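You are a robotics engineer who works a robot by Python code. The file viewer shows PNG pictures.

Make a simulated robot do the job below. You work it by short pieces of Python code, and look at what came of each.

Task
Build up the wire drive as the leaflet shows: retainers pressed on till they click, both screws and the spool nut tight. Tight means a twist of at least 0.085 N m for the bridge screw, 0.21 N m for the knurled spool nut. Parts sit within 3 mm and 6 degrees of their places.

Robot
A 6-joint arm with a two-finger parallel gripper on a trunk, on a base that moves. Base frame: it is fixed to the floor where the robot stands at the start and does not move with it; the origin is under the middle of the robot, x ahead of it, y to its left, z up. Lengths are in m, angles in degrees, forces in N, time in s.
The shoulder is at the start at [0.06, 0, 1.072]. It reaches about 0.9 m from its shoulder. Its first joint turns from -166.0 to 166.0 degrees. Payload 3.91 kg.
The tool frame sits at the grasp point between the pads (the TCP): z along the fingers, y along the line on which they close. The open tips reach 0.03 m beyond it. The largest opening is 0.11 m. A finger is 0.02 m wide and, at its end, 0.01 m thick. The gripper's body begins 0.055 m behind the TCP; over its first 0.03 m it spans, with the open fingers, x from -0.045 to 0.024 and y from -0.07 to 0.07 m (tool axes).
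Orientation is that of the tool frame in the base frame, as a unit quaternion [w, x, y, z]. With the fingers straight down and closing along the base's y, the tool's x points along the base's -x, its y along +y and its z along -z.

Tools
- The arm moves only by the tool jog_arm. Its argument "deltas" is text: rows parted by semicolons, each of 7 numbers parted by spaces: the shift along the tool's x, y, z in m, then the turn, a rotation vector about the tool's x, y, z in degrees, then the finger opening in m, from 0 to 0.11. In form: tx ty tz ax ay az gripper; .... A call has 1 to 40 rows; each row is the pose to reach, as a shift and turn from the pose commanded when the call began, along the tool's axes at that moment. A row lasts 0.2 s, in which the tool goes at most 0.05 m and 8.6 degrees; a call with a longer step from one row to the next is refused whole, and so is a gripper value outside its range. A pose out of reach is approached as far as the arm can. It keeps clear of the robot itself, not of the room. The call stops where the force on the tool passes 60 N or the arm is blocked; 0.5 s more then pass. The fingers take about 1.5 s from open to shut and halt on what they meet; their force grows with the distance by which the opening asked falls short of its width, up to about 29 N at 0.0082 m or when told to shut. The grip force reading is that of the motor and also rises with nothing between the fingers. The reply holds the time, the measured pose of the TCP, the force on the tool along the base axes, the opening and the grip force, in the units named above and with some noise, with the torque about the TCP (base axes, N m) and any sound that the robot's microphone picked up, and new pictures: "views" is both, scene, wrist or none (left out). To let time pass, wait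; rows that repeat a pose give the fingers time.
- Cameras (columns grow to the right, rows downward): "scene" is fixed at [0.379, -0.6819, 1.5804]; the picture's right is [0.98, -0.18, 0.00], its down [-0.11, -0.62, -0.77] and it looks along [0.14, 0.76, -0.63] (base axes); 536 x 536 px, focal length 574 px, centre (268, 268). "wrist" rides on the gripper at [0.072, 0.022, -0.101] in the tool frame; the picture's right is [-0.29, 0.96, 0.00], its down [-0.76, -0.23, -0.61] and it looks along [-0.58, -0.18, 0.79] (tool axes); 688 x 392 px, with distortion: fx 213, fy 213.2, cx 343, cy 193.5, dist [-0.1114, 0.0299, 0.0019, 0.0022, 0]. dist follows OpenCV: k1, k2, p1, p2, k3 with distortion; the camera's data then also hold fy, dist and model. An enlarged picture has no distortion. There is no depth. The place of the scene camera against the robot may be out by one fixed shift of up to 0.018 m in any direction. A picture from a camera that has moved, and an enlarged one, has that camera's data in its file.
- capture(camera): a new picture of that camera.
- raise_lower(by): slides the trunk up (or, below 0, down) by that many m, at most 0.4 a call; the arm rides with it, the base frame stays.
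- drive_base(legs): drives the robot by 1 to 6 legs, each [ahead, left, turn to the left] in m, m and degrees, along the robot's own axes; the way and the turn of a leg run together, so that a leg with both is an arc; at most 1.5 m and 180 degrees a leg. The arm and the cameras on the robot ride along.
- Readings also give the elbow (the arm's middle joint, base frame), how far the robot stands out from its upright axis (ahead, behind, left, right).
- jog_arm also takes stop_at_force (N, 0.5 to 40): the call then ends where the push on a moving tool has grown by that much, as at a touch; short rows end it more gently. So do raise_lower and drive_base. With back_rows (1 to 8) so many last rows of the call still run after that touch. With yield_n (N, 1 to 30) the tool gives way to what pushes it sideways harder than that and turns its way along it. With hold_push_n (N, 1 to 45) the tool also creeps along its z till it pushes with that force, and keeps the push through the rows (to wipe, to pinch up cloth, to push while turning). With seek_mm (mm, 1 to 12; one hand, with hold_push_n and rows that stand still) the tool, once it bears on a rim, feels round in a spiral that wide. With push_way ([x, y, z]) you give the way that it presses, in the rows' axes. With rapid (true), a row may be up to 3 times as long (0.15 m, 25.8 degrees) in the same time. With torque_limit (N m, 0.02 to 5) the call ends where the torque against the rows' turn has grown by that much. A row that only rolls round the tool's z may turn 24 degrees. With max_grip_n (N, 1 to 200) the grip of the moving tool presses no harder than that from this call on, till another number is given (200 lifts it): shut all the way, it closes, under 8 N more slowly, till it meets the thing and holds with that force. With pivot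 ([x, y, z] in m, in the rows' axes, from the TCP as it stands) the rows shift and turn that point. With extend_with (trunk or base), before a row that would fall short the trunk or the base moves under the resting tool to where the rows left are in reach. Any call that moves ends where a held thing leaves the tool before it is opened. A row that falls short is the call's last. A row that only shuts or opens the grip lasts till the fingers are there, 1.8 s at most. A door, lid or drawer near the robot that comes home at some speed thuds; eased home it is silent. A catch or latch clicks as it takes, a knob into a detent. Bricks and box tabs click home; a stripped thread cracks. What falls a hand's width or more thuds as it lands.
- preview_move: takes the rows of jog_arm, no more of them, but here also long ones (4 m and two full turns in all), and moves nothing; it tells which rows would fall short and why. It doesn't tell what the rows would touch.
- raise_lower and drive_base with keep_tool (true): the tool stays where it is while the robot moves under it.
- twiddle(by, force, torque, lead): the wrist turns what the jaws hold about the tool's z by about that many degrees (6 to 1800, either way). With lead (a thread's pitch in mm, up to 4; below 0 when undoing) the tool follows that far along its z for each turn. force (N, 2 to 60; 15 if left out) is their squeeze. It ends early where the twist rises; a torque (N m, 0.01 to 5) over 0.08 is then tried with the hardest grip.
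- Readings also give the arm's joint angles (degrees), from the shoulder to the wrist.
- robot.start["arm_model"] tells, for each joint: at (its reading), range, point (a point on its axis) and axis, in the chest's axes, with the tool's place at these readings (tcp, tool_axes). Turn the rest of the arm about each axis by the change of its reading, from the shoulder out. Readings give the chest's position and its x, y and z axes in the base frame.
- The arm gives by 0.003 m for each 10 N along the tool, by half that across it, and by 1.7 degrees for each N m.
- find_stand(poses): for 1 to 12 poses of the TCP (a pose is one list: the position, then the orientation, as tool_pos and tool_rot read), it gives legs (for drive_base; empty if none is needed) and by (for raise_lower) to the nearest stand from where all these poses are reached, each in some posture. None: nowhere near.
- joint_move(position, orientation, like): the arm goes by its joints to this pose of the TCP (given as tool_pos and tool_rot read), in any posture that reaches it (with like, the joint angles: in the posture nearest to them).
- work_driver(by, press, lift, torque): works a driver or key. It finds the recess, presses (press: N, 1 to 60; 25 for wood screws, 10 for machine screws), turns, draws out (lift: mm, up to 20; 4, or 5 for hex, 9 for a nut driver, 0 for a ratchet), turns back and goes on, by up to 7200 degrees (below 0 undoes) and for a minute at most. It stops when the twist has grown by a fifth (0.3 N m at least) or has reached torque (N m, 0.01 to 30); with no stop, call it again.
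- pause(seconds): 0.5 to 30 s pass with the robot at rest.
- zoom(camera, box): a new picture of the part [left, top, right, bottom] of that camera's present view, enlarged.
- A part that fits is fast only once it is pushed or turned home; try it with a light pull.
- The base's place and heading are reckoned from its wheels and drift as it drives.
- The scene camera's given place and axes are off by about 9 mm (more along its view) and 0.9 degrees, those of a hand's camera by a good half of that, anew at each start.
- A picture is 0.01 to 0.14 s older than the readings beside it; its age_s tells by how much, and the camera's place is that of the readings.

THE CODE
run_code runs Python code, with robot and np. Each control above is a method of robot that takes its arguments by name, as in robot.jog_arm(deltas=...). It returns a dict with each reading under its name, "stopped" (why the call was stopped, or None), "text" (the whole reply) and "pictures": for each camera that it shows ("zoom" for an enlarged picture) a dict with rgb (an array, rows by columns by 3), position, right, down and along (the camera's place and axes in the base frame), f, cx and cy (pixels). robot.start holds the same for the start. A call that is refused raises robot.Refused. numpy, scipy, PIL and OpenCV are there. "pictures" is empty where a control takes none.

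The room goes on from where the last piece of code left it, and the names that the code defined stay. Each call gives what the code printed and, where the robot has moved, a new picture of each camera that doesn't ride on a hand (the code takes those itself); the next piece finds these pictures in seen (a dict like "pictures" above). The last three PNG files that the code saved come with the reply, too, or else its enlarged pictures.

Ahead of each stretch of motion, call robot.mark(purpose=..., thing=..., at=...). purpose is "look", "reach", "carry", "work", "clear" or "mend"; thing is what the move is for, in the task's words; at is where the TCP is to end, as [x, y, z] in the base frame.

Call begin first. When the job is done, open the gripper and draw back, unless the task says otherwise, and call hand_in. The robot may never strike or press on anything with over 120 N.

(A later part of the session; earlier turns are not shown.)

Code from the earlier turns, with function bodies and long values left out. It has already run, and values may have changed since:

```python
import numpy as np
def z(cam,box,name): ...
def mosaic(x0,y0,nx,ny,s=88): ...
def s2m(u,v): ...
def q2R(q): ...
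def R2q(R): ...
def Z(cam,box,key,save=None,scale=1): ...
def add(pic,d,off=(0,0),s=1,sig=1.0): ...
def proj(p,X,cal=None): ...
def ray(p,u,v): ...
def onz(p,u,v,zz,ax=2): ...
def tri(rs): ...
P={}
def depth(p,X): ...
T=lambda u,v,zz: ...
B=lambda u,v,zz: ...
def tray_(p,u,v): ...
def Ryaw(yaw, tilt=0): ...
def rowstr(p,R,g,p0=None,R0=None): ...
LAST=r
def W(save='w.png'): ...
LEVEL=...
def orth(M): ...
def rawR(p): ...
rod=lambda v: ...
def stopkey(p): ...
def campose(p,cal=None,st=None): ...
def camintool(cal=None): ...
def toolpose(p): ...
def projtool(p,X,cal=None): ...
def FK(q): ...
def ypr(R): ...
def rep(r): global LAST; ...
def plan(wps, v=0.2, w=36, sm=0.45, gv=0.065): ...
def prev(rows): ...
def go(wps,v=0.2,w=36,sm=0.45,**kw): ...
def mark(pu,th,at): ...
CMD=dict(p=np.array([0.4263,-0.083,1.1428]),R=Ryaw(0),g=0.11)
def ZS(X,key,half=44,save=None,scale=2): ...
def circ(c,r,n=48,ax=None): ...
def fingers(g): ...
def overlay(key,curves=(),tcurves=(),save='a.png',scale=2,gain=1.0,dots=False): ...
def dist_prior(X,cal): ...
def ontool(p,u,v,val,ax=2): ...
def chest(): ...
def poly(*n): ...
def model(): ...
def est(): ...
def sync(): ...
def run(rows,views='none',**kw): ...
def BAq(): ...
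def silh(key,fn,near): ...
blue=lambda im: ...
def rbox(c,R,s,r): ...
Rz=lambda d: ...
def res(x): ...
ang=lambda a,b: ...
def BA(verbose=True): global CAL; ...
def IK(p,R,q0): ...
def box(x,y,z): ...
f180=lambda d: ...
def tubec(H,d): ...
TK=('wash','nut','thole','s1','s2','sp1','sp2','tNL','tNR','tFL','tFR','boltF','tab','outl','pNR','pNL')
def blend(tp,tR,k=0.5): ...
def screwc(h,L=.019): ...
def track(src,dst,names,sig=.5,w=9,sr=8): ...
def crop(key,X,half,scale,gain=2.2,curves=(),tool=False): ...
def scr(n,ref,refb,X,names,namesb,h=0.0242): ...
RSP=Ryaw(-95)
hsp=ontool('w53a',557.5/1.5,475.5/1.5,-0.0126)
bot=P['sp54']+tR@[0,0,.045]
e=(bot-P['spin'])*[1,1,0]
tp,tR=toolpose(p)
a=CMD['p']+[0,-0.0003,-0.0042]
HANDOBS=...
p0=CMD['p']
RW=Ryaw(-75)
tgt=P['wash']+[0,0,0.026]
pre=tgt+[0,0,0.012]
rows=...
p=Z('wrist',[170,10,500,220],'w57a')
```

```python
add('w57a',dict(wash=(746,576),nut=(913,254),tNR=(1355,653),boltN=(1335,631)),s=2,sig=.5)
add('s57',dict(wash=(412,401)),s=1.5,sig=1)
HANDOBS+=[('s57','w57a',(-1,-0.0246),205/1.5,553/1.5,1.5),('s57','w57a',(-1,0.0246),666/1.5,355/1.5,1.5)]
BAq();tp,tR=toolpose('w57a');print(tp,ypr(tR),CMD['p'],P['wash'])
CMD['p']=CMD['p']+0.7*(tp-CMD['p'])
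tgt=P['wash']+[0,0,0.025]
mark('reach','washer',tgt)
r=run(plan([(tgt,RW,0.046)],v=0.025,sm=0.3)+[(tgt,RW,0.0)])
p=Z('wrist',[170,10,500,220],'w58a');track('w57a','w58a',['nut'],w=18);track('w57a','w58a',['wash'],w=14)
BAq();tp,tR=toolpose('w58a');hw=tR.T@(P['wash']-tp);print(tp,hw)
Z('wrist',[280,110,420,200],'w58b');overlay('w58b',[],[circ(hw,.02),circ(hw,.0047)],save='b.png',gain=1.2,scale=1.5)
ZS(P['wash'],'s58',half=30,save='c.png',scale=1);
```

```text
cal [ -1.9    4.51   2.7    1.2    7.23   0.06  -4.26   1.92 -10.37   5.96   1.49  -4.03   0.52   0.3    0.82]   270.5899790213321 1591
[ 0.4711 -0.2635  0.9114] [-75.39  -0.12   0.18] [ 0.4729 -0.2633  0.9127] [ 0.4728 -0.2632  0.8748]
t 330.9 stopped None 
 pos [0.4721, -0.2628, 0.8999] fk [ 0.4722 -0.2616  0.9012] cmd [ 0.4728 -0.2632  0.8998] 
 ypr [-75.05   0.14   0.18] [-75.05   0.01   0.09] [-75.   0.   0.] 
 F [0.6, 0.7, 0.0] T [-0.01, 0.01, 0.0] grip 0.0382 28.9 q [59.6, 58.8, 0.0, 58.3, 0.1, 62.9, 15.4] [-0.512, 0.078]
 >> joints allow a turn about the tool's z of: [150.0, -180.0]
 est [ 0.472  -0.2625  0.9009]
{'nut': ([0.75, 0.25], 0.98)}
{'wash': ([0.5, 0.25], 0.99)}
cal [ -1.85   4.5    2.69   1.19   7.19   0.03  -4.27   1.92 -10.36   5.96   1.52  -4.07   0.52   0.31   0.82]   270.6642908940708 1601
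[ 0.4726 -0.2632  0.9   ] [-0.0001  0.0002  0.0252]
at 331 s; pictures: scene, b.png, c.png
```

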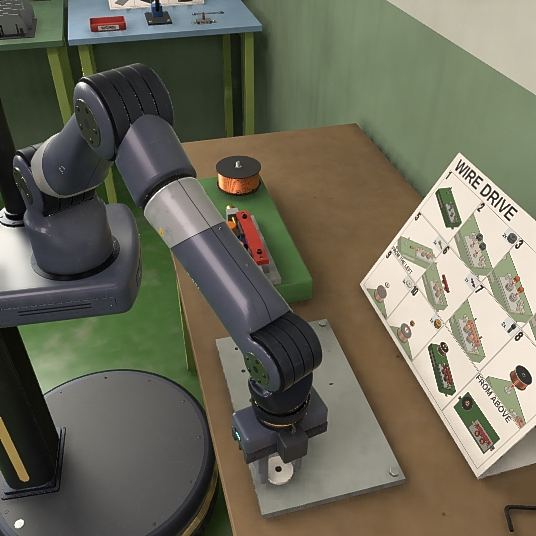

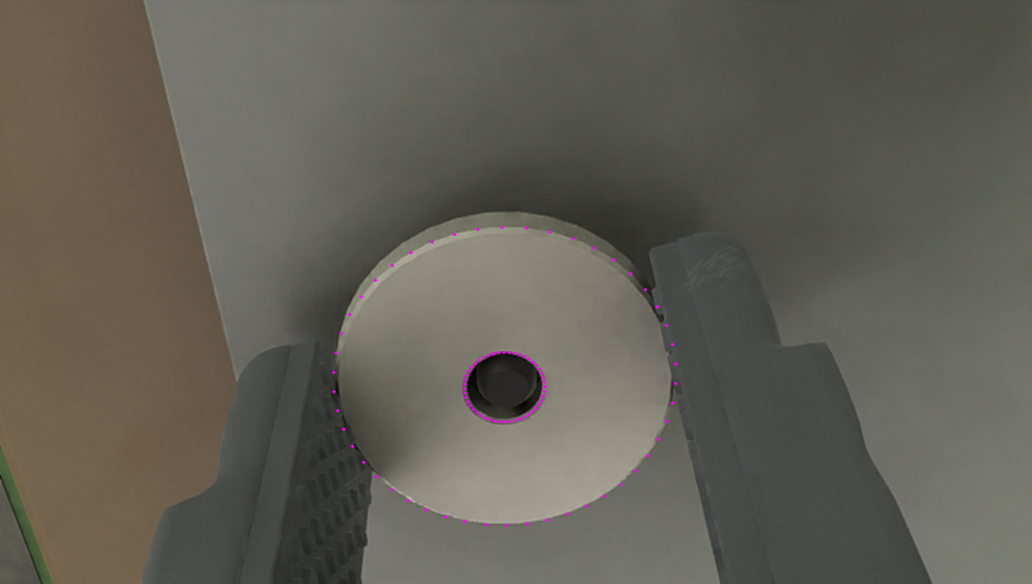

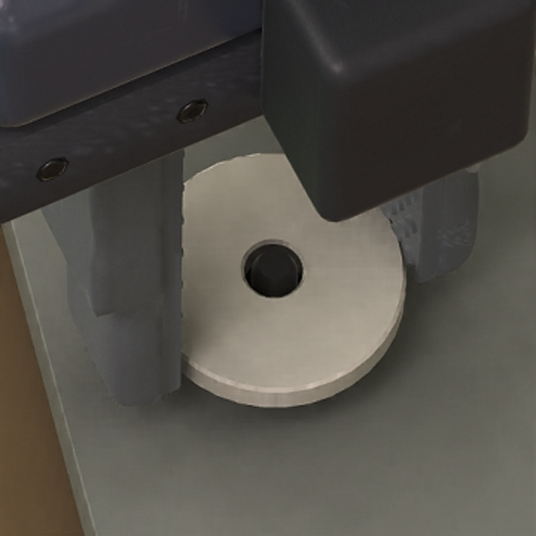

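```python
hw=np.array([0,0,0.0252])
pre=P['spin']+[0,0,0.0302+0.003]
p0=CMD['p']
mark('carry','washer',pre)
r=go([(p0+[0,0,0.01],None,None,0.035),(p0+[0,0,0.035],None,None,0.1),([0.495,0.03,1.005],None,None),(np.r_[pre[:2],1.01],None,None),(pre,None,None,0.025)],v=0.17,sm=0.55)
Z('wrist',[170,10,500,220],'w59a');track('w55a','w59a',['tabF'])
tp,tR=toolpose('w59a');print(tp)
overlay('w59a',[circ(np.r_[P['spin'][:2],.9505],.05,96),[P['tabF']],[P['pFL']],[P['pFR']],[P['iFL']],[P['iFR']]],[circ(hw,.02),circ(hw,.0047)],save='a.png',gain=1.2)
ZS(P['spin'],'s59',half=22);overlay('s59',[tp+c@tR.T for c in(circ(hw,.02),circ(hw,.0047))]+[circ(P['spin']-[0,0,.012],.004)],save='b.png',scale=1.5);
```

```text
t 337.6 stopped None 
 pos [0.5213, 0.4294, 0.9964] fk [0.5213 0.4283 0.9964] cmd [0.5201 0.4281 0.9962] 
 ypr [-75.05   0.07   0.09] [-75.     0.01   0.1 ] [-75.   0.   0.] 
 F [-0.4, -0.9, 0.7] T [-0.03, 0.03, -0.01] grip 0.0382 28.6 q [-28.8, 25.4, 0.0, 98.4, 0.0, 56.1, 103.8] [-0.512, 0.078]
 >> joints allow a turn about the tool's z of: [60.0, -270.0]
 est [0.5211 0.4282 0.9966]
{'tabF': ([-1.0, 0.5], 0.95)}
[0.5215 0.4285 0.9965]
at 338 s; pictures: scene, a.png, b.png
```

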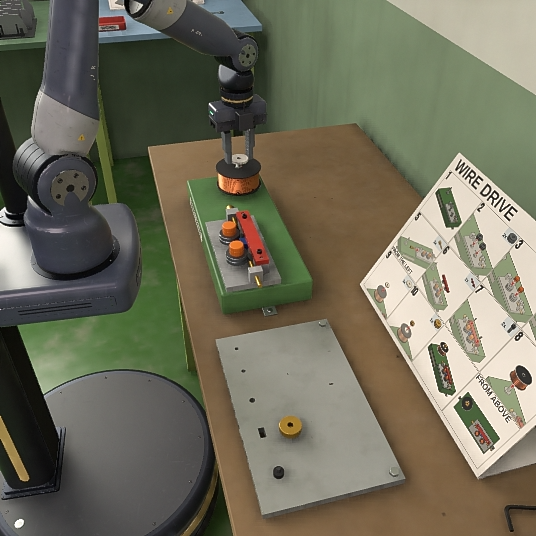

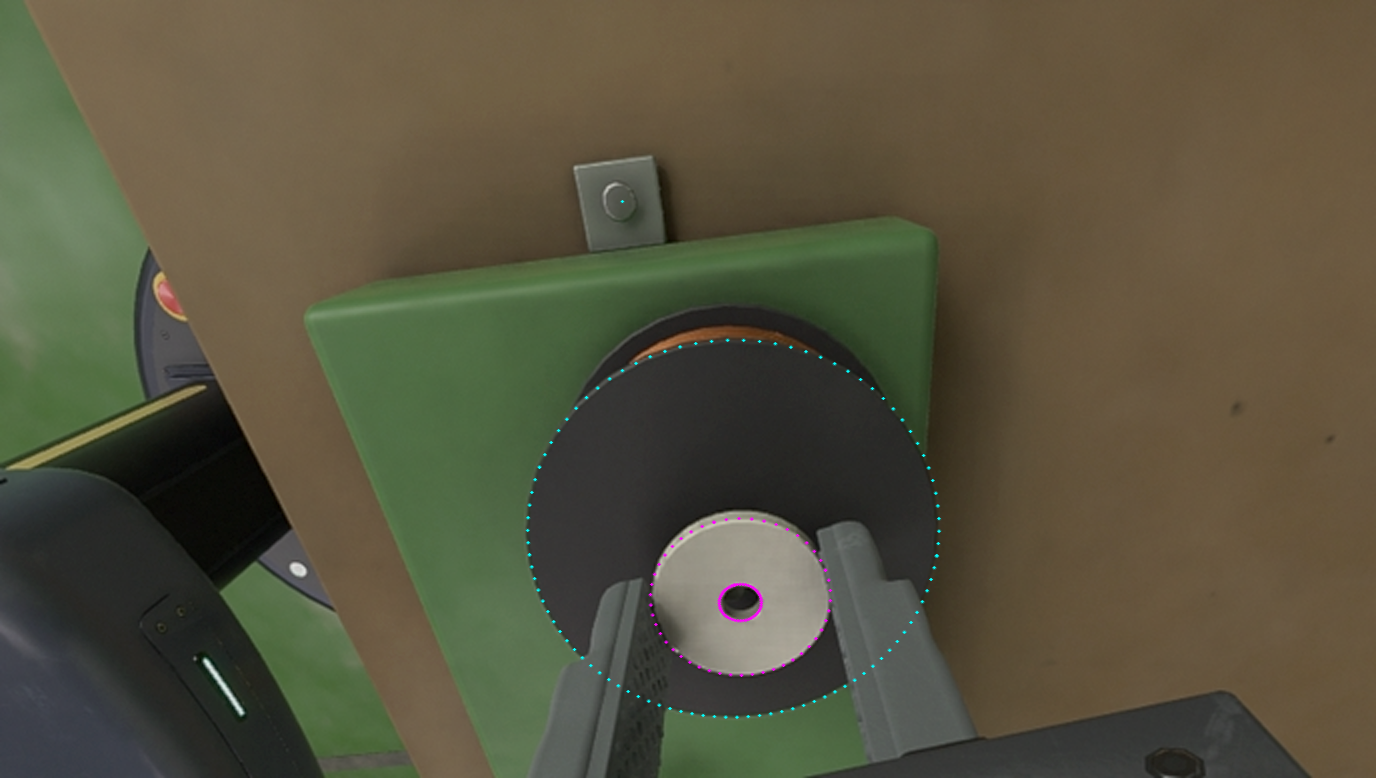

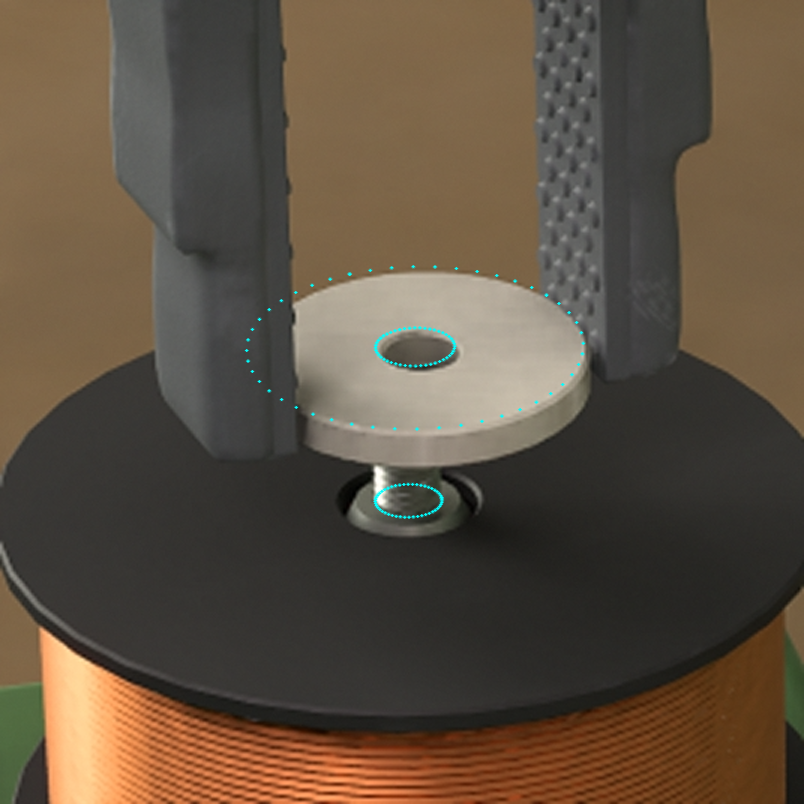

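```python
add('w59a',dict(w59=(740,602)),s=2,sig=.5);add('s59',dict(w59=(420,350)),s=1.5,sig=1)
HANDOBS+=[('s59','w59a',(-1,-0.0191),298/1.5,451/1.5,1.5),('s59','w59a',(-1,0.0191),607/1.5,382/1.5,1.5)]
BAq();tp,tR=toolpose('w59a');print(tp,P['w59'],P['spin'])
e=(P['w59']-P['spin'])*[1,1,0];print(e)
a=CMD['p']-0.8*e-[0,0,0.001]
mark('carry','washer',np.r_[a[:2],0.981])
r=go([(a,None,None,0.005),(np.r_[a[:2],0.978],None,None,0.01)],sm=0.2,stop_at_force=3)
Z('wrist',[170,10,500,220],'w60a');track('w59a','w60a',['tabF'])
Z('wrist',[280,110,420,200],'w60b');overlay('w60b',[[P['spin']]],[circ(hw,.02),circ(hw,.0047)],save='a.png',gain=1.2,scale=1.5)
ZS(P['spin'],'s60',half=22,save='b.png',scale=1.5);
```

```text
cal [ -1.78   4.46   2.73   1.13   7.11  -0.05  -4.28   1.91 -10.35   5.96   1.58  -4.16   0.54   0.3    0.82]   271.3920982761612 1620
[0.522  0.4287 0.9968] [0.5221 0.4283 0.9708] [0.52  0.428 0.963]
[0.002  0.0003 0.    ]
t 340.5 stopped stopped in row 12: the force on the tool changed by as much as was asked; the commanded pose now lies on the row's line, as far along as the tool got 
 pos [0.5187, 0.4292, 0.9819] fk [0.5193 0.4283 0.9821] cmd [0.5185 0.4279 0.978 ] 
 ypr [-75.05   0.     0.  ] [-75.06   0.08   0.08] [-75.   0.   0.] 
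 F [-0.7, 0.9, 1.5] T [0.01, 0.03, 0.01] grip 0.0382 29.1 q [-28.9, 26.7, 0.0, 99.6, 0.1, 53.6, 103.9] [-0.512, 0.078]
 >> joints allow a turn about the tool's z of: [60.0, -270.0] | stopped in row 12: the force on the tool changed by as much as was asked; the commanded pose now lies on the row's line, as far along as the tool got
 est [0.5189 0.4281 0.9823]
sync [0.5189 0.4281 0.9823] [-75.05   0.05   0.05]
{'tabF': ([-0.75, -0.25], 0.97)}
at 340 s; pictures: scene, a.png, b.png
```

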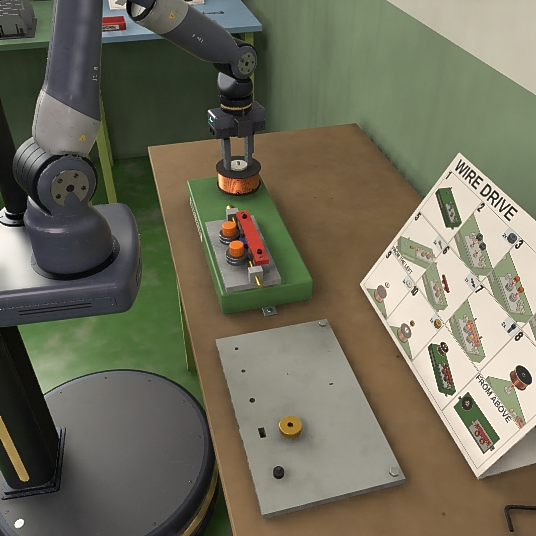

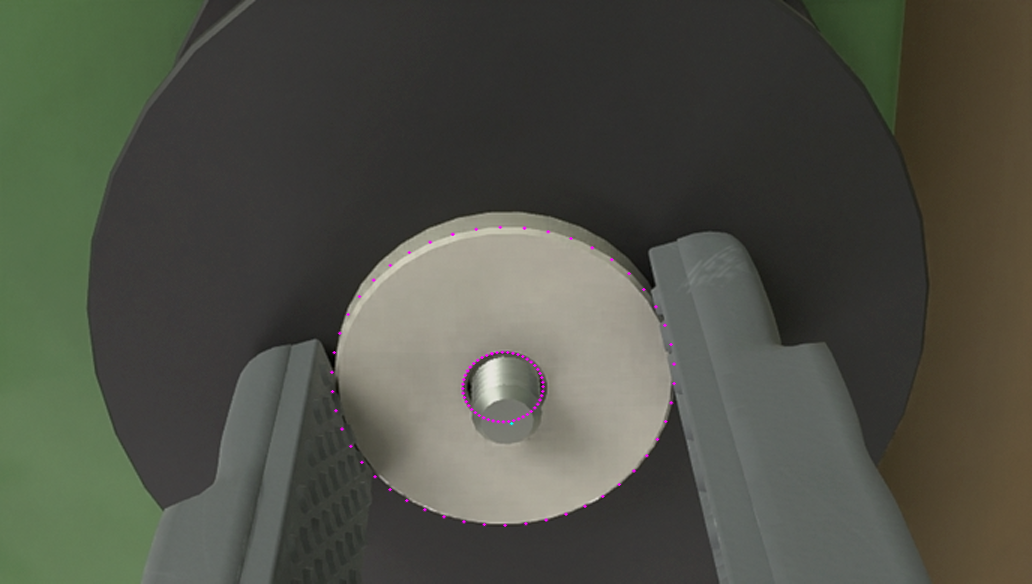

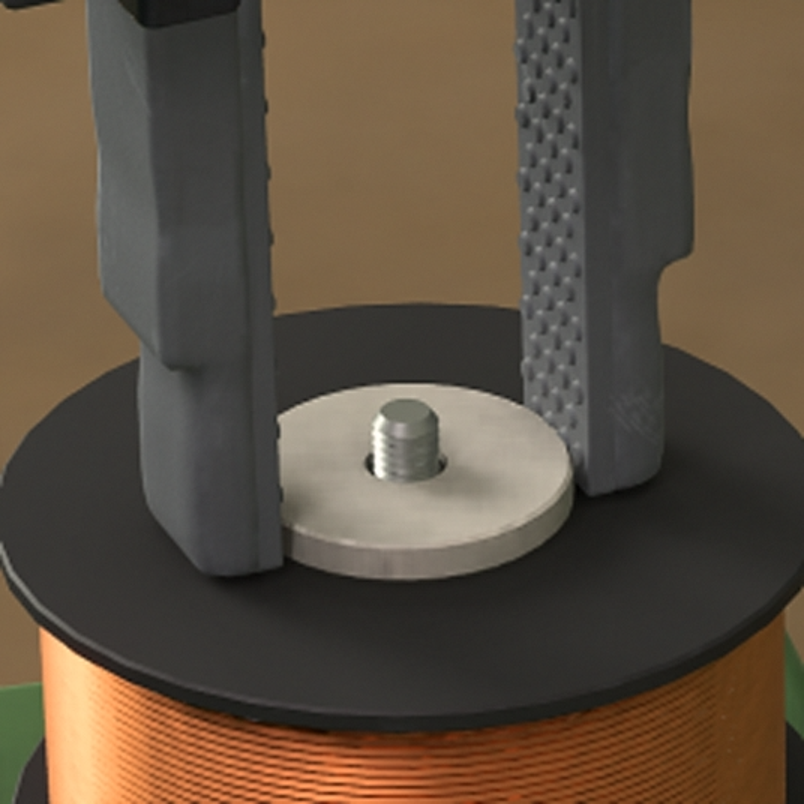

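```python
add('w60b',dict(spin=(507,422)),s=1.5,sig=.8);add('s60',dict(spin=(405,409)),s=1.5,sig=1)
HANDOBS+=[('s60','w60a',(-1,-0.0191),283/1.5,567/1.5,1.5),('s60','w60a',(-1,0.0191),589/1.5,497/1.5,1.5)]
BAq();tp,tR=toolpose('w60a');print(tp,P['spin'])
CMD['p']=(tp+CMD['p'])/2;CMD['R']=RW;p0=CMD['p']
mark('clear','washer',p0+[0,0,0.03])
run([(p0,RW,0.048)])
RN=Ryaw(45)
tgt=P['nut']+[0,0,0.019];pre=tgt+[0,0,0.017]
rows=plan([(np.r_[p0[:2],0.995],None,None,0.05),(np.r_[p0[:2],1.012],None,None,0.1),(pre+[0,0.05,0.085],RN,0.044),(pre+[0,0,0.03],None,None,0.16),(pre,None,None,0.06)],v=0.23,w=41)
prev(rows)
mark('reach','spool nut',pre)
r=run(rows)
p=Z('wrist',[170,10,500,220],'w61a');print(toolpose(p)[0])
overlay('w61a',[[P[k]] for k in TK]+[circ(P['nut'],.016)],fingers(0.044),save='a.png',gain=1.1)
ZS(P['nut'],'s61',half=30,save='b.png',scale=1.5);ZS(P['spin'],'s61b',half=30,save='c.png',scale=1);
```

```text
cal [ -1.74   4.34   2.75   0.99   7.05  -0.11  -4.29   1.9  -10.33   5.95   1.65  -4.23   0.55   0.29   0.82]   272.9412258124733 1636
[0.5196 0.4286 0.9815] [0.52  0.428 0.963]
t 341.0 stopped None 
 pos [0.5191, 0.4289, 0.9816] fk [0.5193 0.428  0.9815] cmd [0.5192 0.4283 0.9819] 
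 ypr [-75.05   0.     0.  ] [-75.    -0.02   0.  ] [-75.   0.   0.] 
 F [-0.4, -0.4, -0.9] T [0.0, -0.05, 0.01] grip 0.0481 0.1 q [-28.9, 26.8, 0.0, 99.6, 0.0, 53.6, 103.9] [-0.512, 0.078]
 >> mean force: [-0.05, 0.53, 1.23] | joints allow a turn about the tool's z of: [60.0, -270.0]
 est [0.519  0.4278 0.9817]
24 rows: every row is in reach
t 346.7 stopped None 
 pos [0.503, -0.2001, 0.9134] fk [ 0.5028 -0.1983  0.9143] cmd [ 0.5032 -0.1989  0.9138] 
 ypr [44.67  0.15 -0.06] [44.75  0.09  0.  ] [45.  0.  0.] 
 F [0.4, -0.5, -0.1] T [0.0, -0.02, -0.04] grip 0.0452 0.1 q [53.4, 52.7, 0.0, 67.9, -0.1, 59.4, -98.1] [-0.512, 0.078]
 >> joints allow a turn about the tool's z of: [270.0, -70.0]
 est [ 0.5027 -0.1994  0.9142]
[ 0.5038 -0.2006  0.9153]
at 347 s; pictures: scene, a.png, b.png, c.png
```

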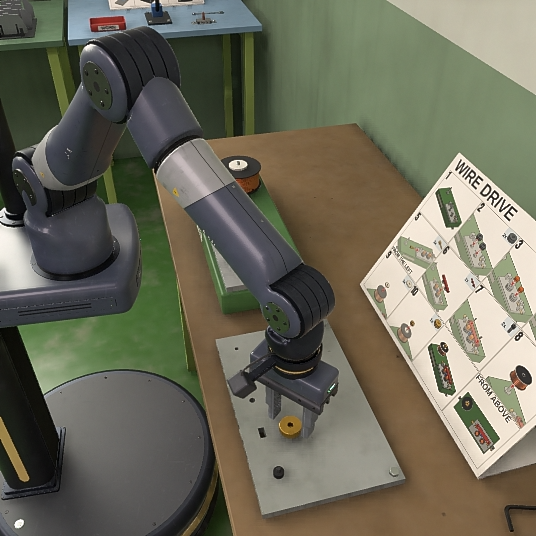

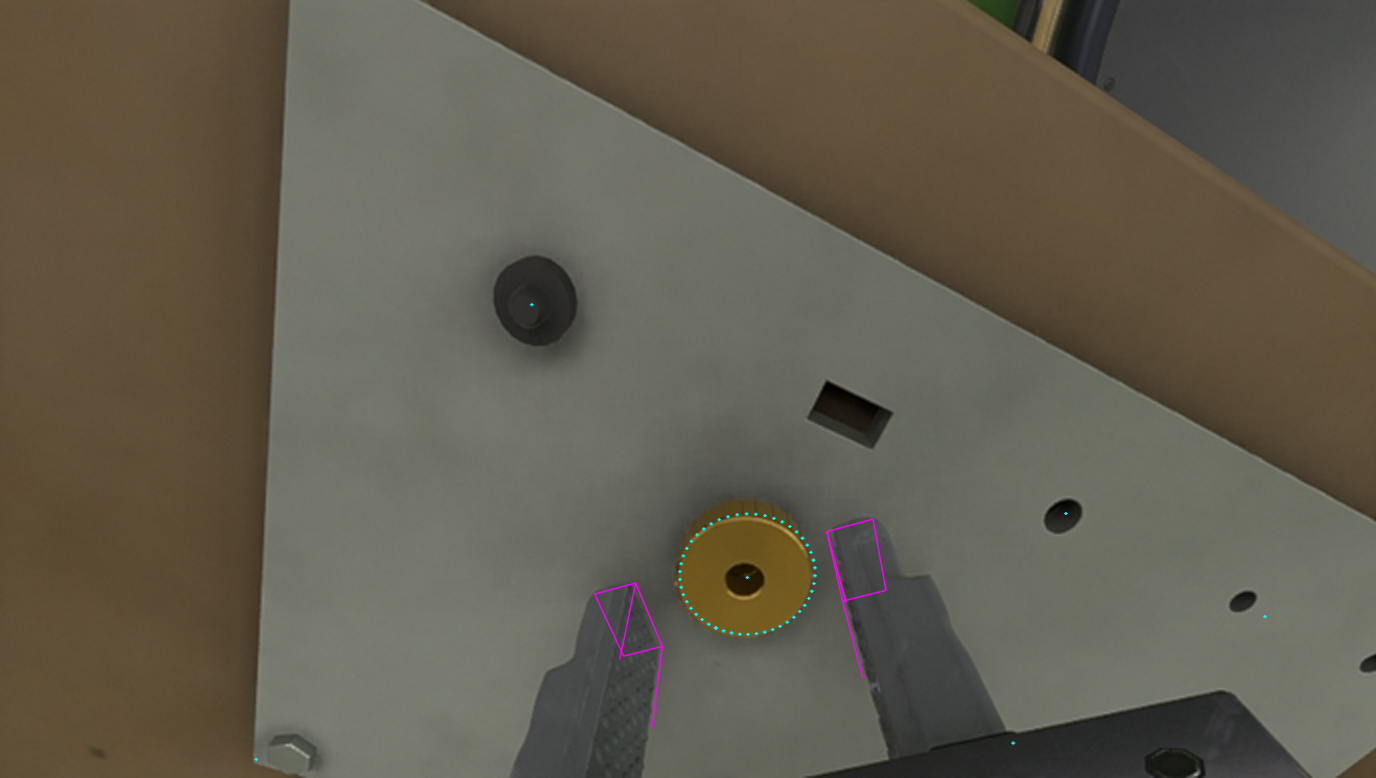

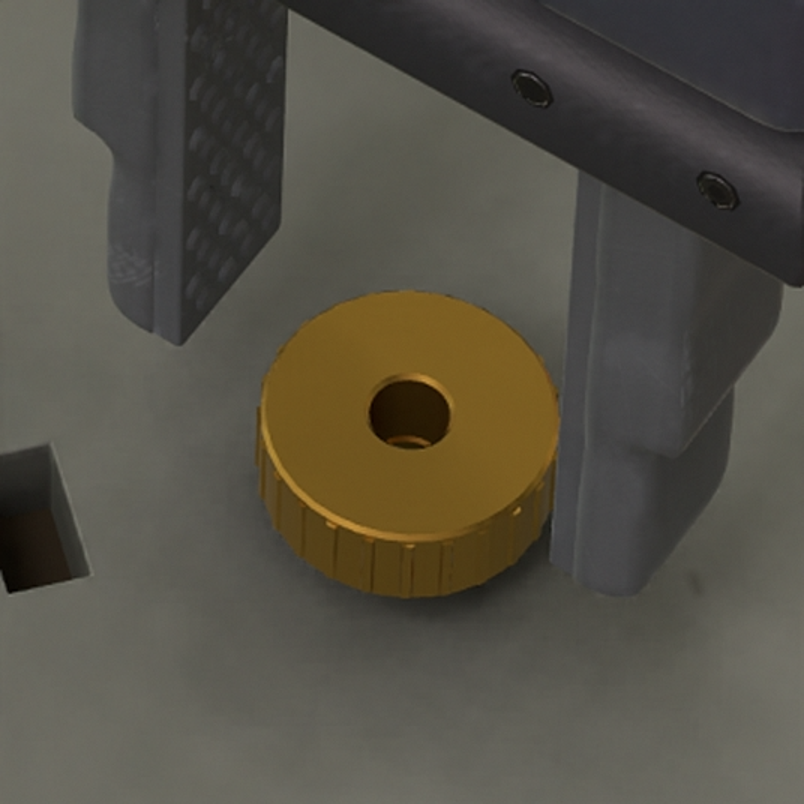

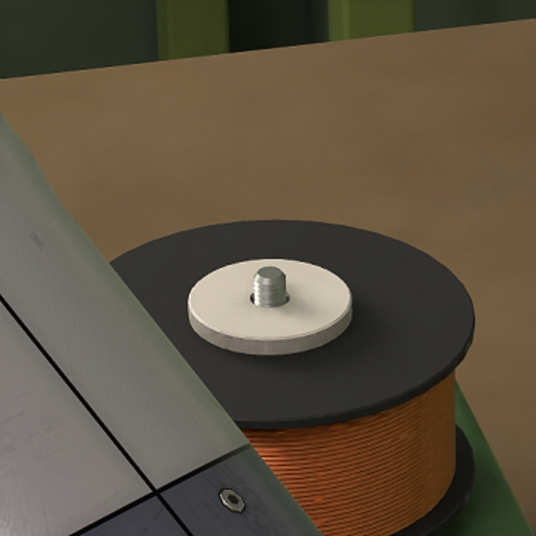

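```python
add('w61a',dict(nut=(744,581),thole=(1063,516),tNR=(253,762),boltN=(288,757)),s=2,sig=.5)
add('s61',dict(nut=(410,411)),s=1.5,sig=1)
HANDOBS+=[('s61','w61a',(1,0.0226),180/1.5,347/1.5,1.5),('s61','w61a',(-1,0.0226),281/1.5,227/1.5,1.5),('s61','w61a',(1,-0.0226),550/1.5,564/1.5,1.5)]
BAq();tp,tR=toolpose('w61a');print(tp,ypr(tR),CMD['p'],P['nut'])
CMD['p']=CMD['p']+0.6*(tp-CMD['p'])
tgt=P['nut']+[0,0,0.019]
mark('reach','spool nut',tgt)
r=run(plan([(tgt,RN,0.04)],v=0.03,sm=0.3)+[(tgt,RN,0.0)])
p=Z('wrist',[170,10,500,220],'w62a');track('w61a','w62a',['thole'],w=14)
Z('wrist',[280,110,420,200],'w62b');overlay('w62b',[],[circ([0,0,.019],.016),circ([0,0,.019],.0045)],save='b.png',gain=1.2,scale=1.5)
ZS(P['nut'],'s62',half=30,save='c.png',scale=1.5);
```

```text
cal [ -1.64   4.19   2.76   0.85   6.97  -0.21  -4.28   1.92 -10.32   5.85   1.7   -4.32   0.58   0.32   0.82]   277.6110344188268 1658
[ 0.5031 -0.2005  0.9144] [44.79  0.01 -0.  ] [ 0.5032 -0.1989  0.9138] [ 0.5033 -0.1989  0.8779]
t 348.4 stopped None 
 pos [0.5016, -0.1993, 0.8972] fk [ 0.5027 -0.1976  0.8972] cmd [ 0.5033 -0.1989  0.8969] 
 ypr [44.67  0.06  0.15] [44.7  -0.01  0.09] [45.  0.  0.] 
 F [0.5, 0.4, 0.8] T [-0.01, 0.01, 0.01] grip 0.0311 29.5 q [53.4, 54.3, 0.0, 68.3, 0.0, 57.5, -98.1] [-0.512, 0.078]
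 >> joints allow a turn about the tool's z of: [270.0, -70.0]
 est [ 0.5021 -0.1987  0.8974]
{'thole': ([1.0, -1.5], 1.0)}
at 348 s; pictures: scene, b.png, c.png
```

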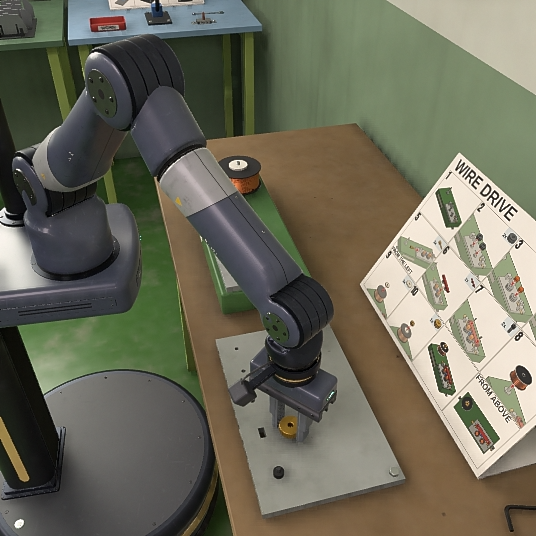

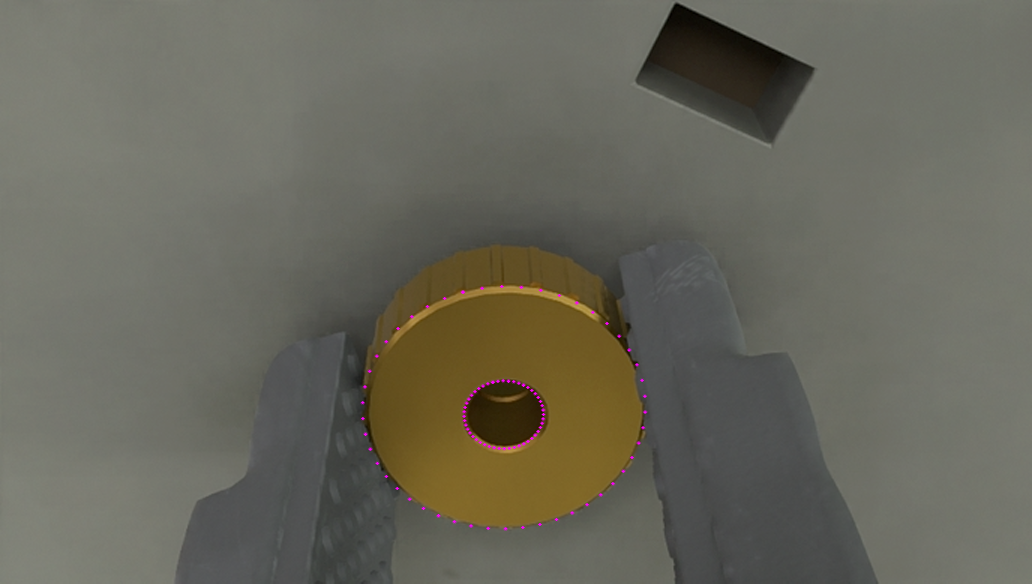

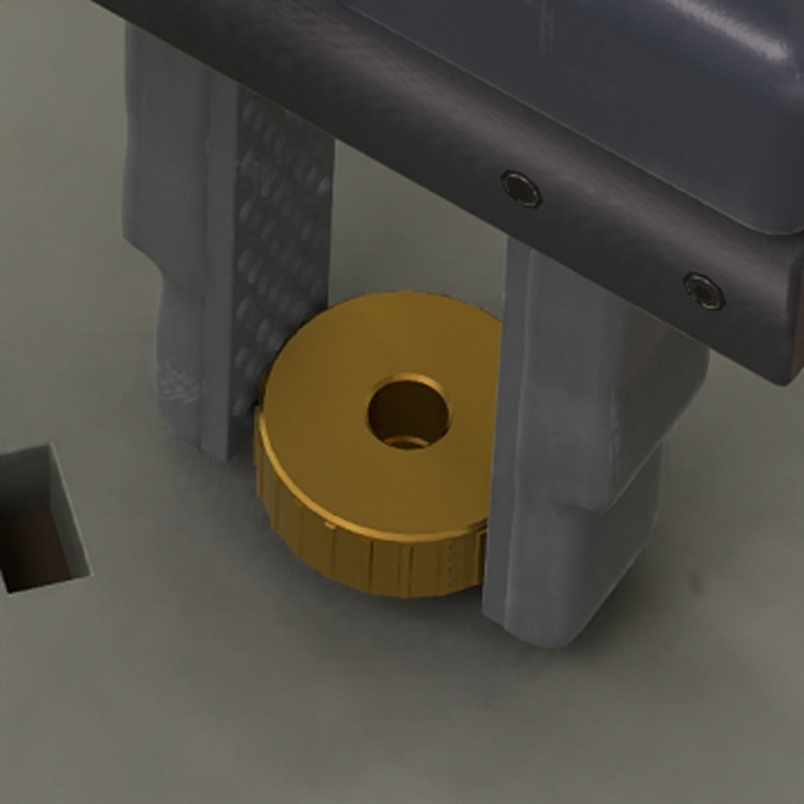

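```python
hn=np.array([0,0,0.019])
pre=P['spin']+[0,0,0.035+0.003]
CMD['p']=CMD['p']+[-0.0002,0.0001,0.0001];p0=CMD['p']
mark('carry','spool nut',pre)
r=go([(p0+[0,0,0.01],None,None,0.04),(p0+[0,0,0.035],None,None,0.1),([0.51,0.03,1.008],None,None),(np.r_[pre[:2],1.015],None,None),(pre,None,None,0.025)],v=0.17,sm=0.55)
Z('wrist',[170,10,500,220],'w63a')
tp,tR=toolpose('w63a');print(tp)
overlay('w63a',[circ(np.r_[P['spin'][:2],.9505],.05,96),circ(np.r_[P['spin'][:2],.956],.02),[P['tabF']],[P['pFL']],[P['pFR']],[P['iFL']],[P['iFR']]],[circ(hn,.016),circ(hn,.0045)],save='a.png',gain=1.2)
ZS(P['spin'],'s63',half=22);overlay('s63',[tp+c@tR.T for c in(circ(hn,.016),circ(hn,.0045))]+[circ(P['spin']-[0,0,.007],.004)],save='b.png',scale=1.5);
```

```text
t 354.7 stopped None 
 pos [0.5195, 0.4275, 1.0008] fk [0.5202 0.4281 1.0021] cmd [0.52  0.428 1.001] 
 ypr [44.67  0.11  0.04] [44.75 -0.02  0.06] [45.  0.  0.] 
 F [0.3, -0.1, -0.8] T [0.01, -0.02, -0.03] grip 0.0311 29.0 q [-28.8, 24.7, 0.0, 98.2, 0.1, 57.1, -16.0] [-0.512, 0.078]
 >> joints allow a turn about the tool's z of: [180.0, -150.0]
 est [0.5198 0.4274 1.0018]
[0.5213 0.4273 1.0016]
at 355 s; pictures: scene, a.png, b.png
```

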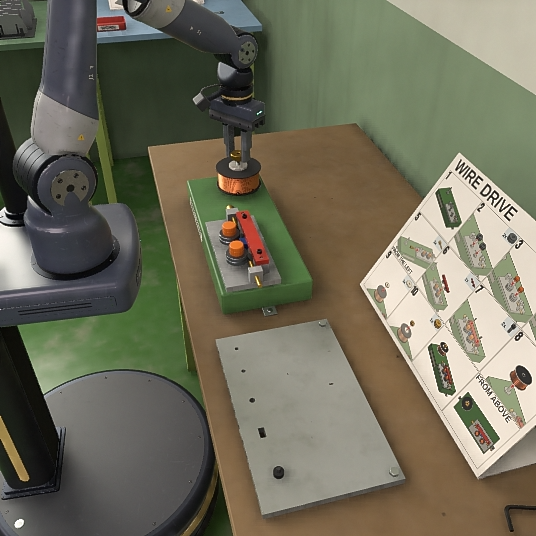

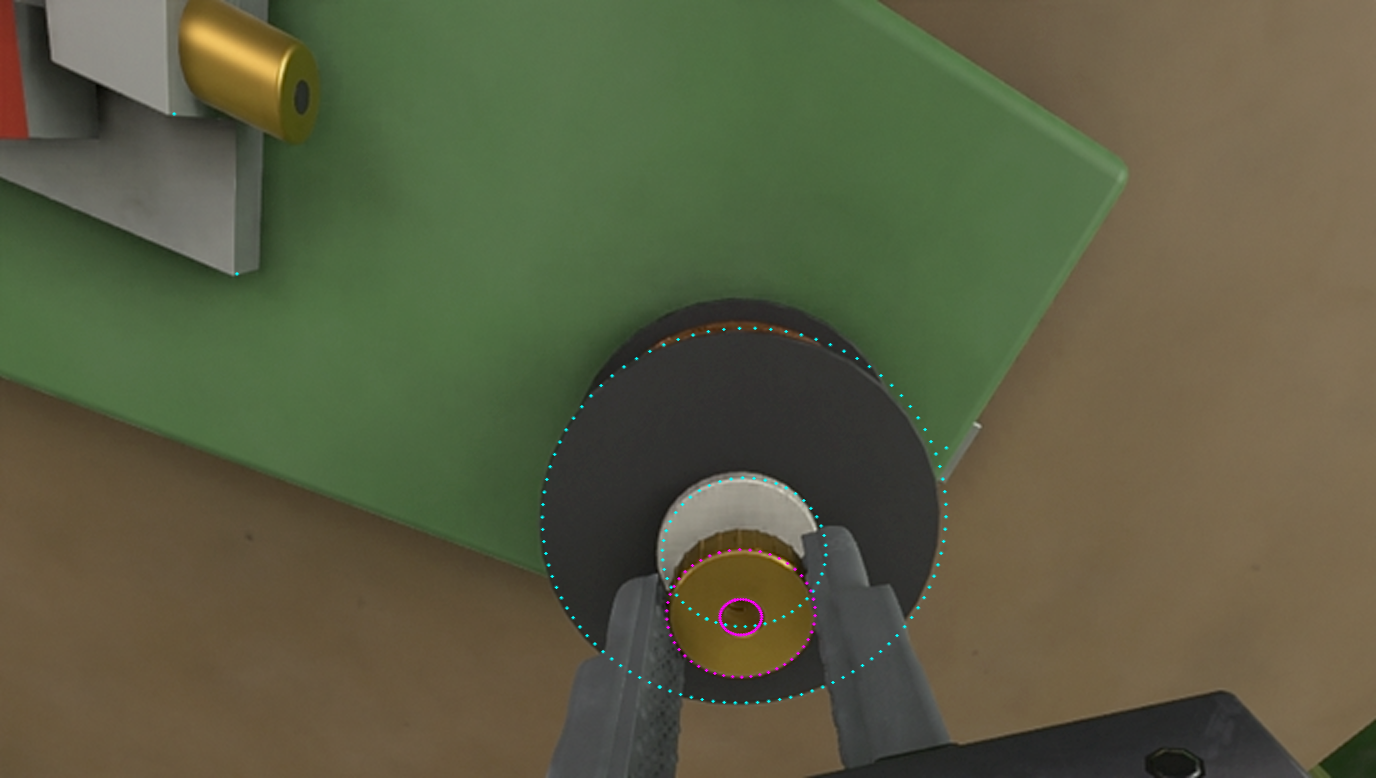

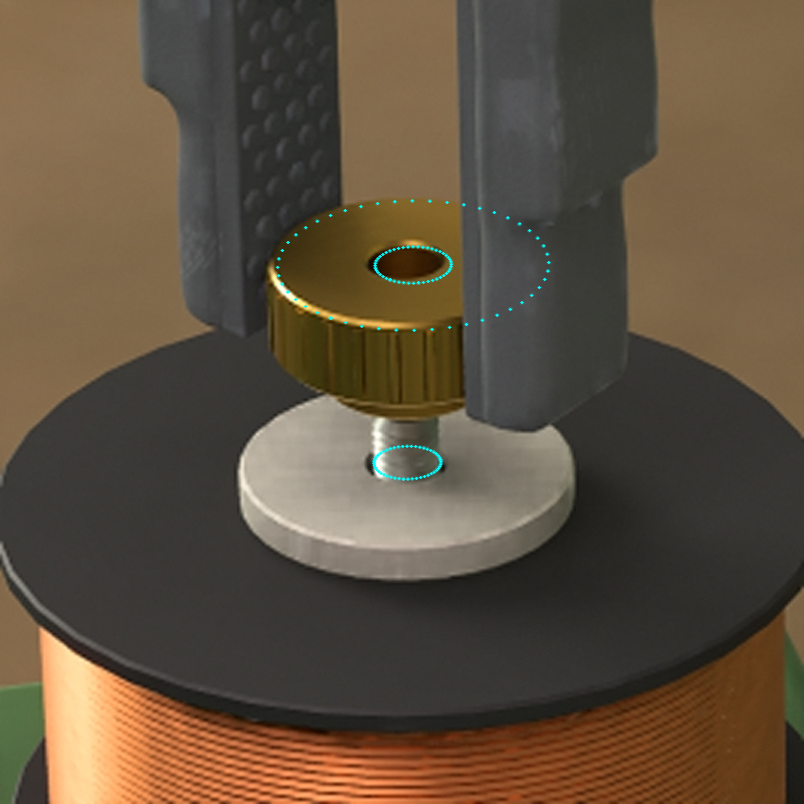

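```python
add('w63a',dict(n63=(741,618),pFR=(234,276),iFR=(170,115)),s=2,sig=.5);add('s63',dict(n63=(407,261)),s=1.5,sig=1)
HANDOBS+=[('s63','w63a',(1,0.01555),244/1.5,338/1.5,1.5),('s63','w63a',(1,-0.01555),465/1.5,414/1.5,1.5)]
BAq();tp,tR=toolpose('w63a');print(tp,P['n63'],P['spin'],tp+tR@[0,0,.035])
e=((P['n63']+tp+tR@[0,0,.035])/2-P['spin'])*[1,1,0];print(e)
a=CMD['p']-0.7*e-[0,0,0.001]
mark('carry','spool nut',np.r_[a[:2],0.997])
r=go([(a,None,None,0.005),(np.r_[a[:2],0.992],None,None,0.007)],sm=0.2,stop_at_force=3)
Z('wrist',[170,10,500,220],'w64a');track('w63a','w64a',['pFR','iFR'])
Z('wrist',[280,110,420,200],'w64b');overlay('w64b',[circ(np.r_[P['spin'][:2],.956],.02)],[circ(hn,.016),circ(hn,.0045)],save='a.png',gain=1.2,scale=1.5)
ZS(P['spin'],'s64',half=22);zz=CMD['p'][2]-.019;overlay('s64',[circ(np.r_[P['spin'][:2],zz],r_) for r_ in(.016,.0045)],save='b.png',scale=1.5);
```

```text
cal [ -1.8    4.23   2.89   0.86   7.17  -0.04  -4.27   1.93 -10.27   5.87   1.59  -4.2    0.63   0.29   0.81]   283.1821779537167 1687
[0.5203 0.4281 1.0021] [0.5209 0.4286 0.9823] [0.5201 0.428  0.963 ] [0.5203 0.4281 0.9671]
[0.0005 0.0004 0.    ]
t 356.5 stopped stopped in row 6: the force on the tool changed by as much as was asked; the commanded pose now lies on the row's line, as far along as the tool got 
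 pos [0.5189, 0.4281, 0.9954] fk [0.5192 0.4276 0.9962] cmd [0.5196 0.4277 0.992 ] 
 ypr [44.67  0.21  0.09] [44.74  0.27  0.14] [45.  0.  0.] 
 F [-1.1, -1.6, -1.1] T [-0.01, 0.04, 0.0] grip 0.0311 29.2 q [-28.8, 25.3, 0.0, 98.6, 0.1, 56.4, -16.0] [-0.512, 0.078]
 >> joints allow a turn about the tool's z of: [180.0, -150.0] | stopped in row 6: the force on the tool changed by as much as was asked; the commanded pose now lies on the row's line, as far along as the tool got
 est [0.5189 0.4272 0.9961]
sync [0.5189 0.4272 0.9961] [44.71  0.25  0.12]
{'pFR': ([2.0, 0.5], 1.0), 'iFR': ([2.25, 0.0], 0.99)}
at 356 s; pictures: scene, a.png, b.png
```

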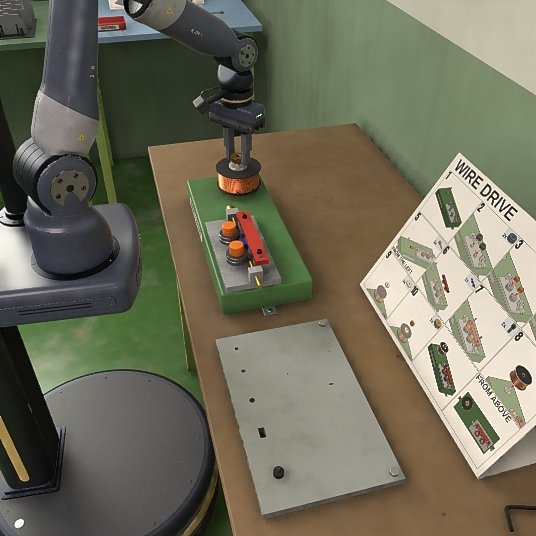

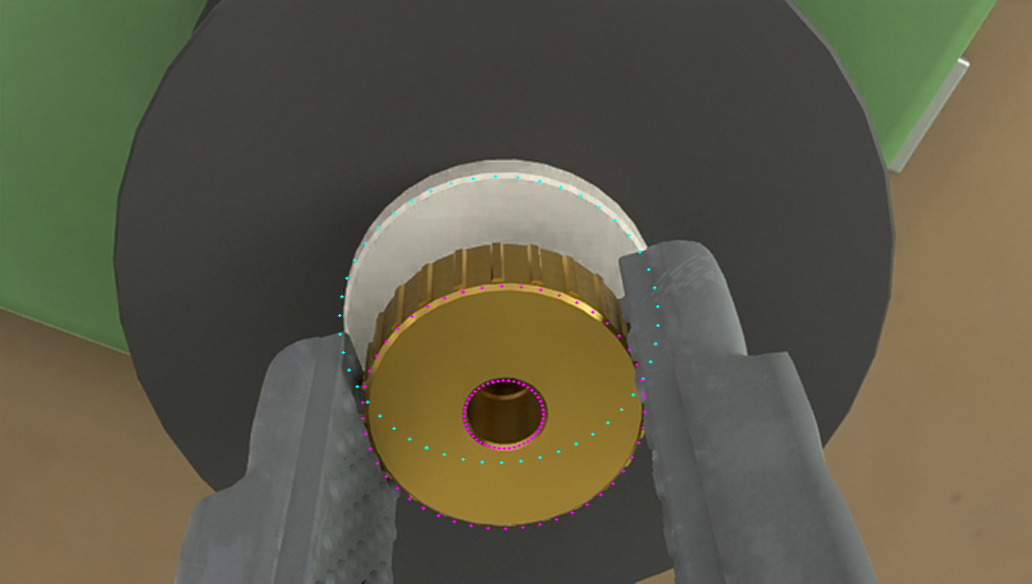

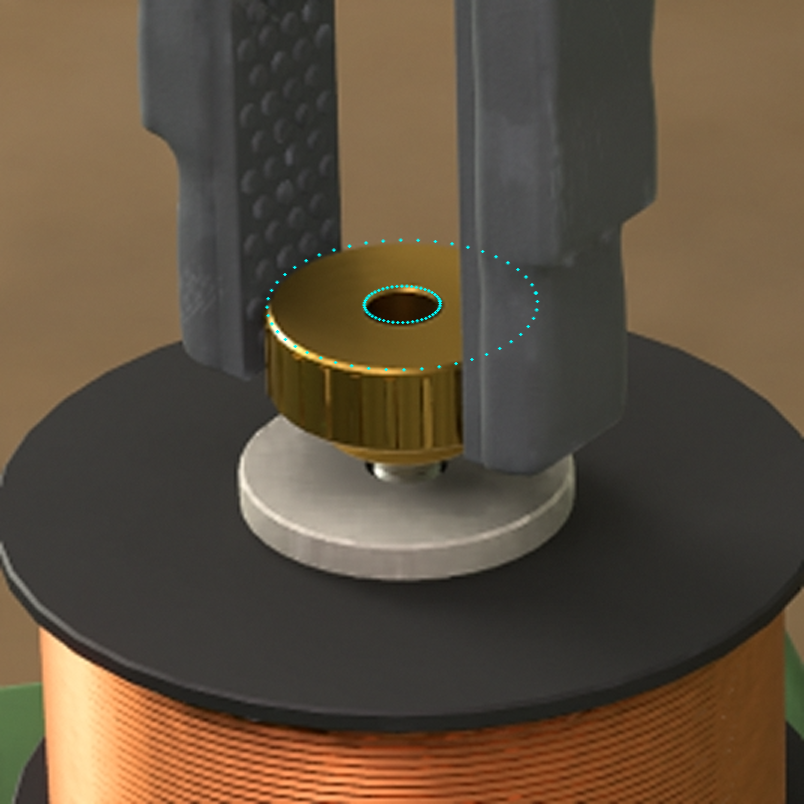

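```python
mark('work','spool nut',np.r_[P['spin'][:2],0.991])
r=rep(robot.twiddle(by=360,force=15,torque=0.28,lead=1.25));sync()
Z('wrist',[280,110,420,200],'w65b');overlay('w65b',[circ(np.r_[P['spin'][:2],.956],.02)],[circ(hn,.016),circ(hn,.0045)],save='a.png',gain=1.2,scale=1.5)
ZS(P['spin'],'s65',half=22);overlay('s65',[circ(np.r_[P['spin'][:2],zz-0.00125],r_) for r_ in(.016,.0045)],save='b.png',scale=1.5);
```

```text
t 373.2 stopped None 
 pos [0.5205, 0.4277, 0.9954] fk [0.5204 0.4279 0.9959] cmd [0.5189 0.4272 0.9961] 
 ypr [44.56 -0.21 -0.09] [44.6  -0.28 -0.1 ] [44.71  0.25  0.12] 
 F [0.0, 0.4, 0.3] T [-0.01, -0.01, -0.03] grip 0.0483 0.1 q [-28.8, 25.2, 0.0, 98.8, 0.0, 55.7, -15.8] [-0.512, 0.078]
 >> mean force: [-0.24, 0.36, -1.1] | fingers rolled: 360.0 | strokes: 4
sync [0.5202 0.4273 0.9959] [44.58 -0.25 -0.09]
at 373 s; pictures: scene, a.png, b.png
```

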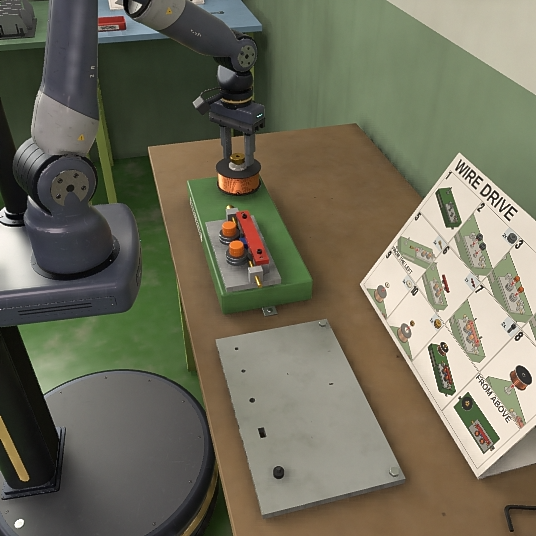

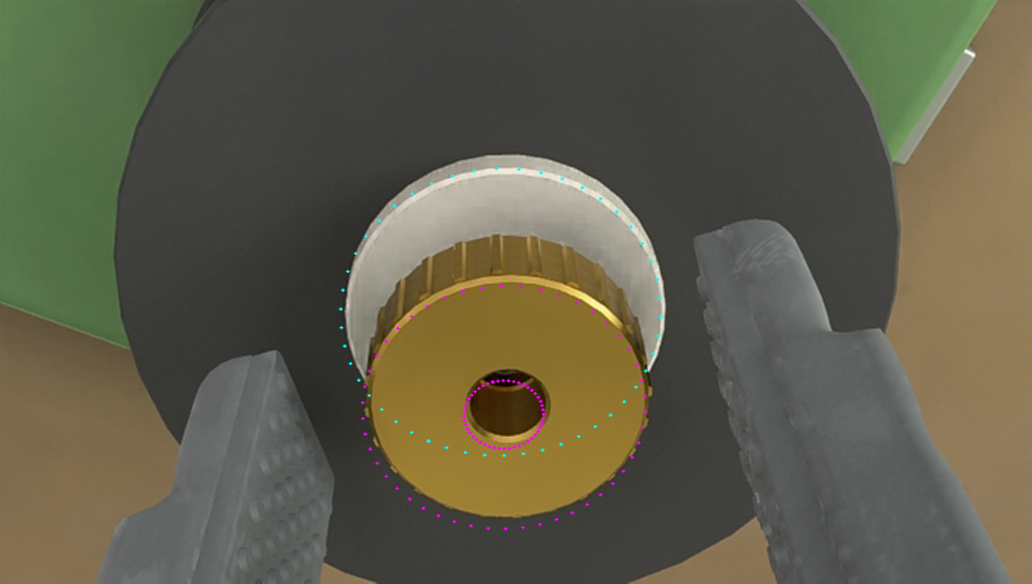

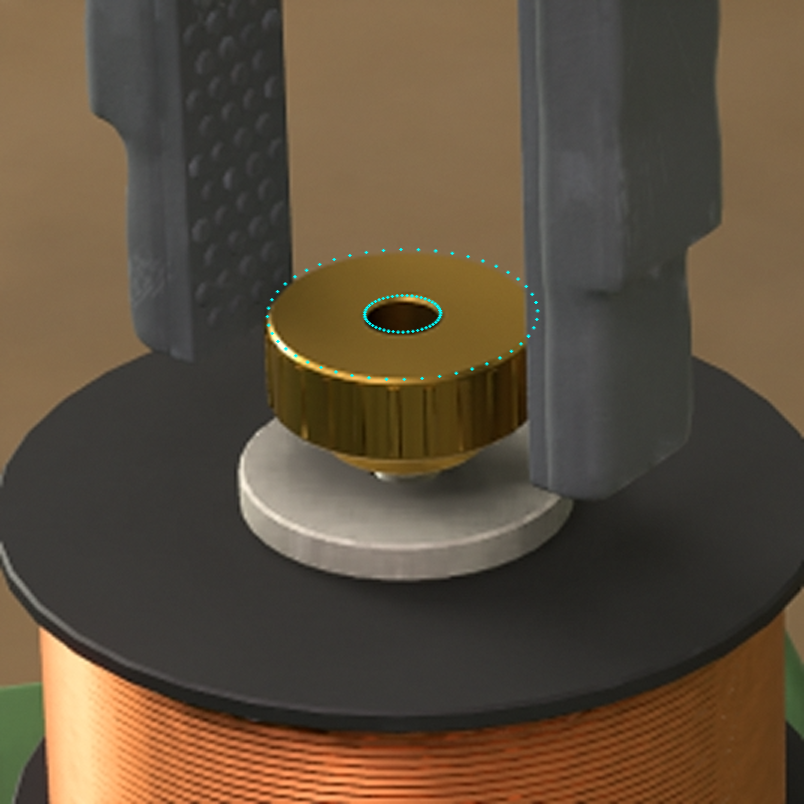

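```python
robot.mark(purpose='work', thing='knurled spool nut', at=[0.5202,0.4273,0.992])
r=rep(robot.twiddle(by=1800,force=15,torque=0.28,lead=1.25)); sync()
print(r['text'] if isinstance(r,dict) else LAST['text'])
ZS(P['spin'],'s66',half=22,save='b.png',scale=1.5)
```

```text
t 426.8 stopped the twist at the wrist rose to the torque asked for 
 pos [0.5205, 0.4272, 0.9928] fk [0.5198 0.427  0.9932] cmd [0.5202 0.4273 0.9959] 
 ypr [141.57  -0.07   0.15] [141.7   -0.06   0.19] [44.58 -0.25 -0.09] 
 F [0.4, -0.3, -0.3] T [0.0, 0.0, 0.03] grip 0.0483 0.1 q [-28.7, 25.6, 0.0, 98.8, 0.0, 55.8, -113.0] [-0.512, 0.078]
 >> mean force: [-0.09, -0.13, -0.69] | fingers rolled: 1101.0 | strokes: 10
sync [0.5199 0.4265 0.9933] [141.65  -0.06   0.17]
clock: 426.8
tool_pos: [0.5205, 0.4272, 0.9928]
tool_rot: [0.001, 0.944, -0.329, -0.001]
contact_force: [0.4, -0.3, -0.3]
mean force: [-0.09, -0.13, -0.69]
wrist_torque: [0.0, 0.0, 0.03]
grip_width: 0.0483
grasp_force: 0.1
joint angles: [-28.7, 25.6, 0.0, 98.8, 0.0, 55.8, -113.0]
elbow: [0.2922, 0.3037, 1.4139]
trunk travel left (down, up): [-0.512, 0.078]
robot x, y, heading: [0.1205, 0.2409, -0.1]
stands out: [0.467, 0.296, 0.296, 0.296]
chest position: [0.1188, 0.2412, 1.071]
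chest axes: [[1.0, -0.0007, -0.0005], [0.0007, 1.0, -0.0009], [0.0005, 0.0009, 1.0]]
fingers rolled: 1101.0
strokes: 10
stopped: the twist at the wrist rose to the torque asked for
at 427 s; pictures: scene, b.png
```

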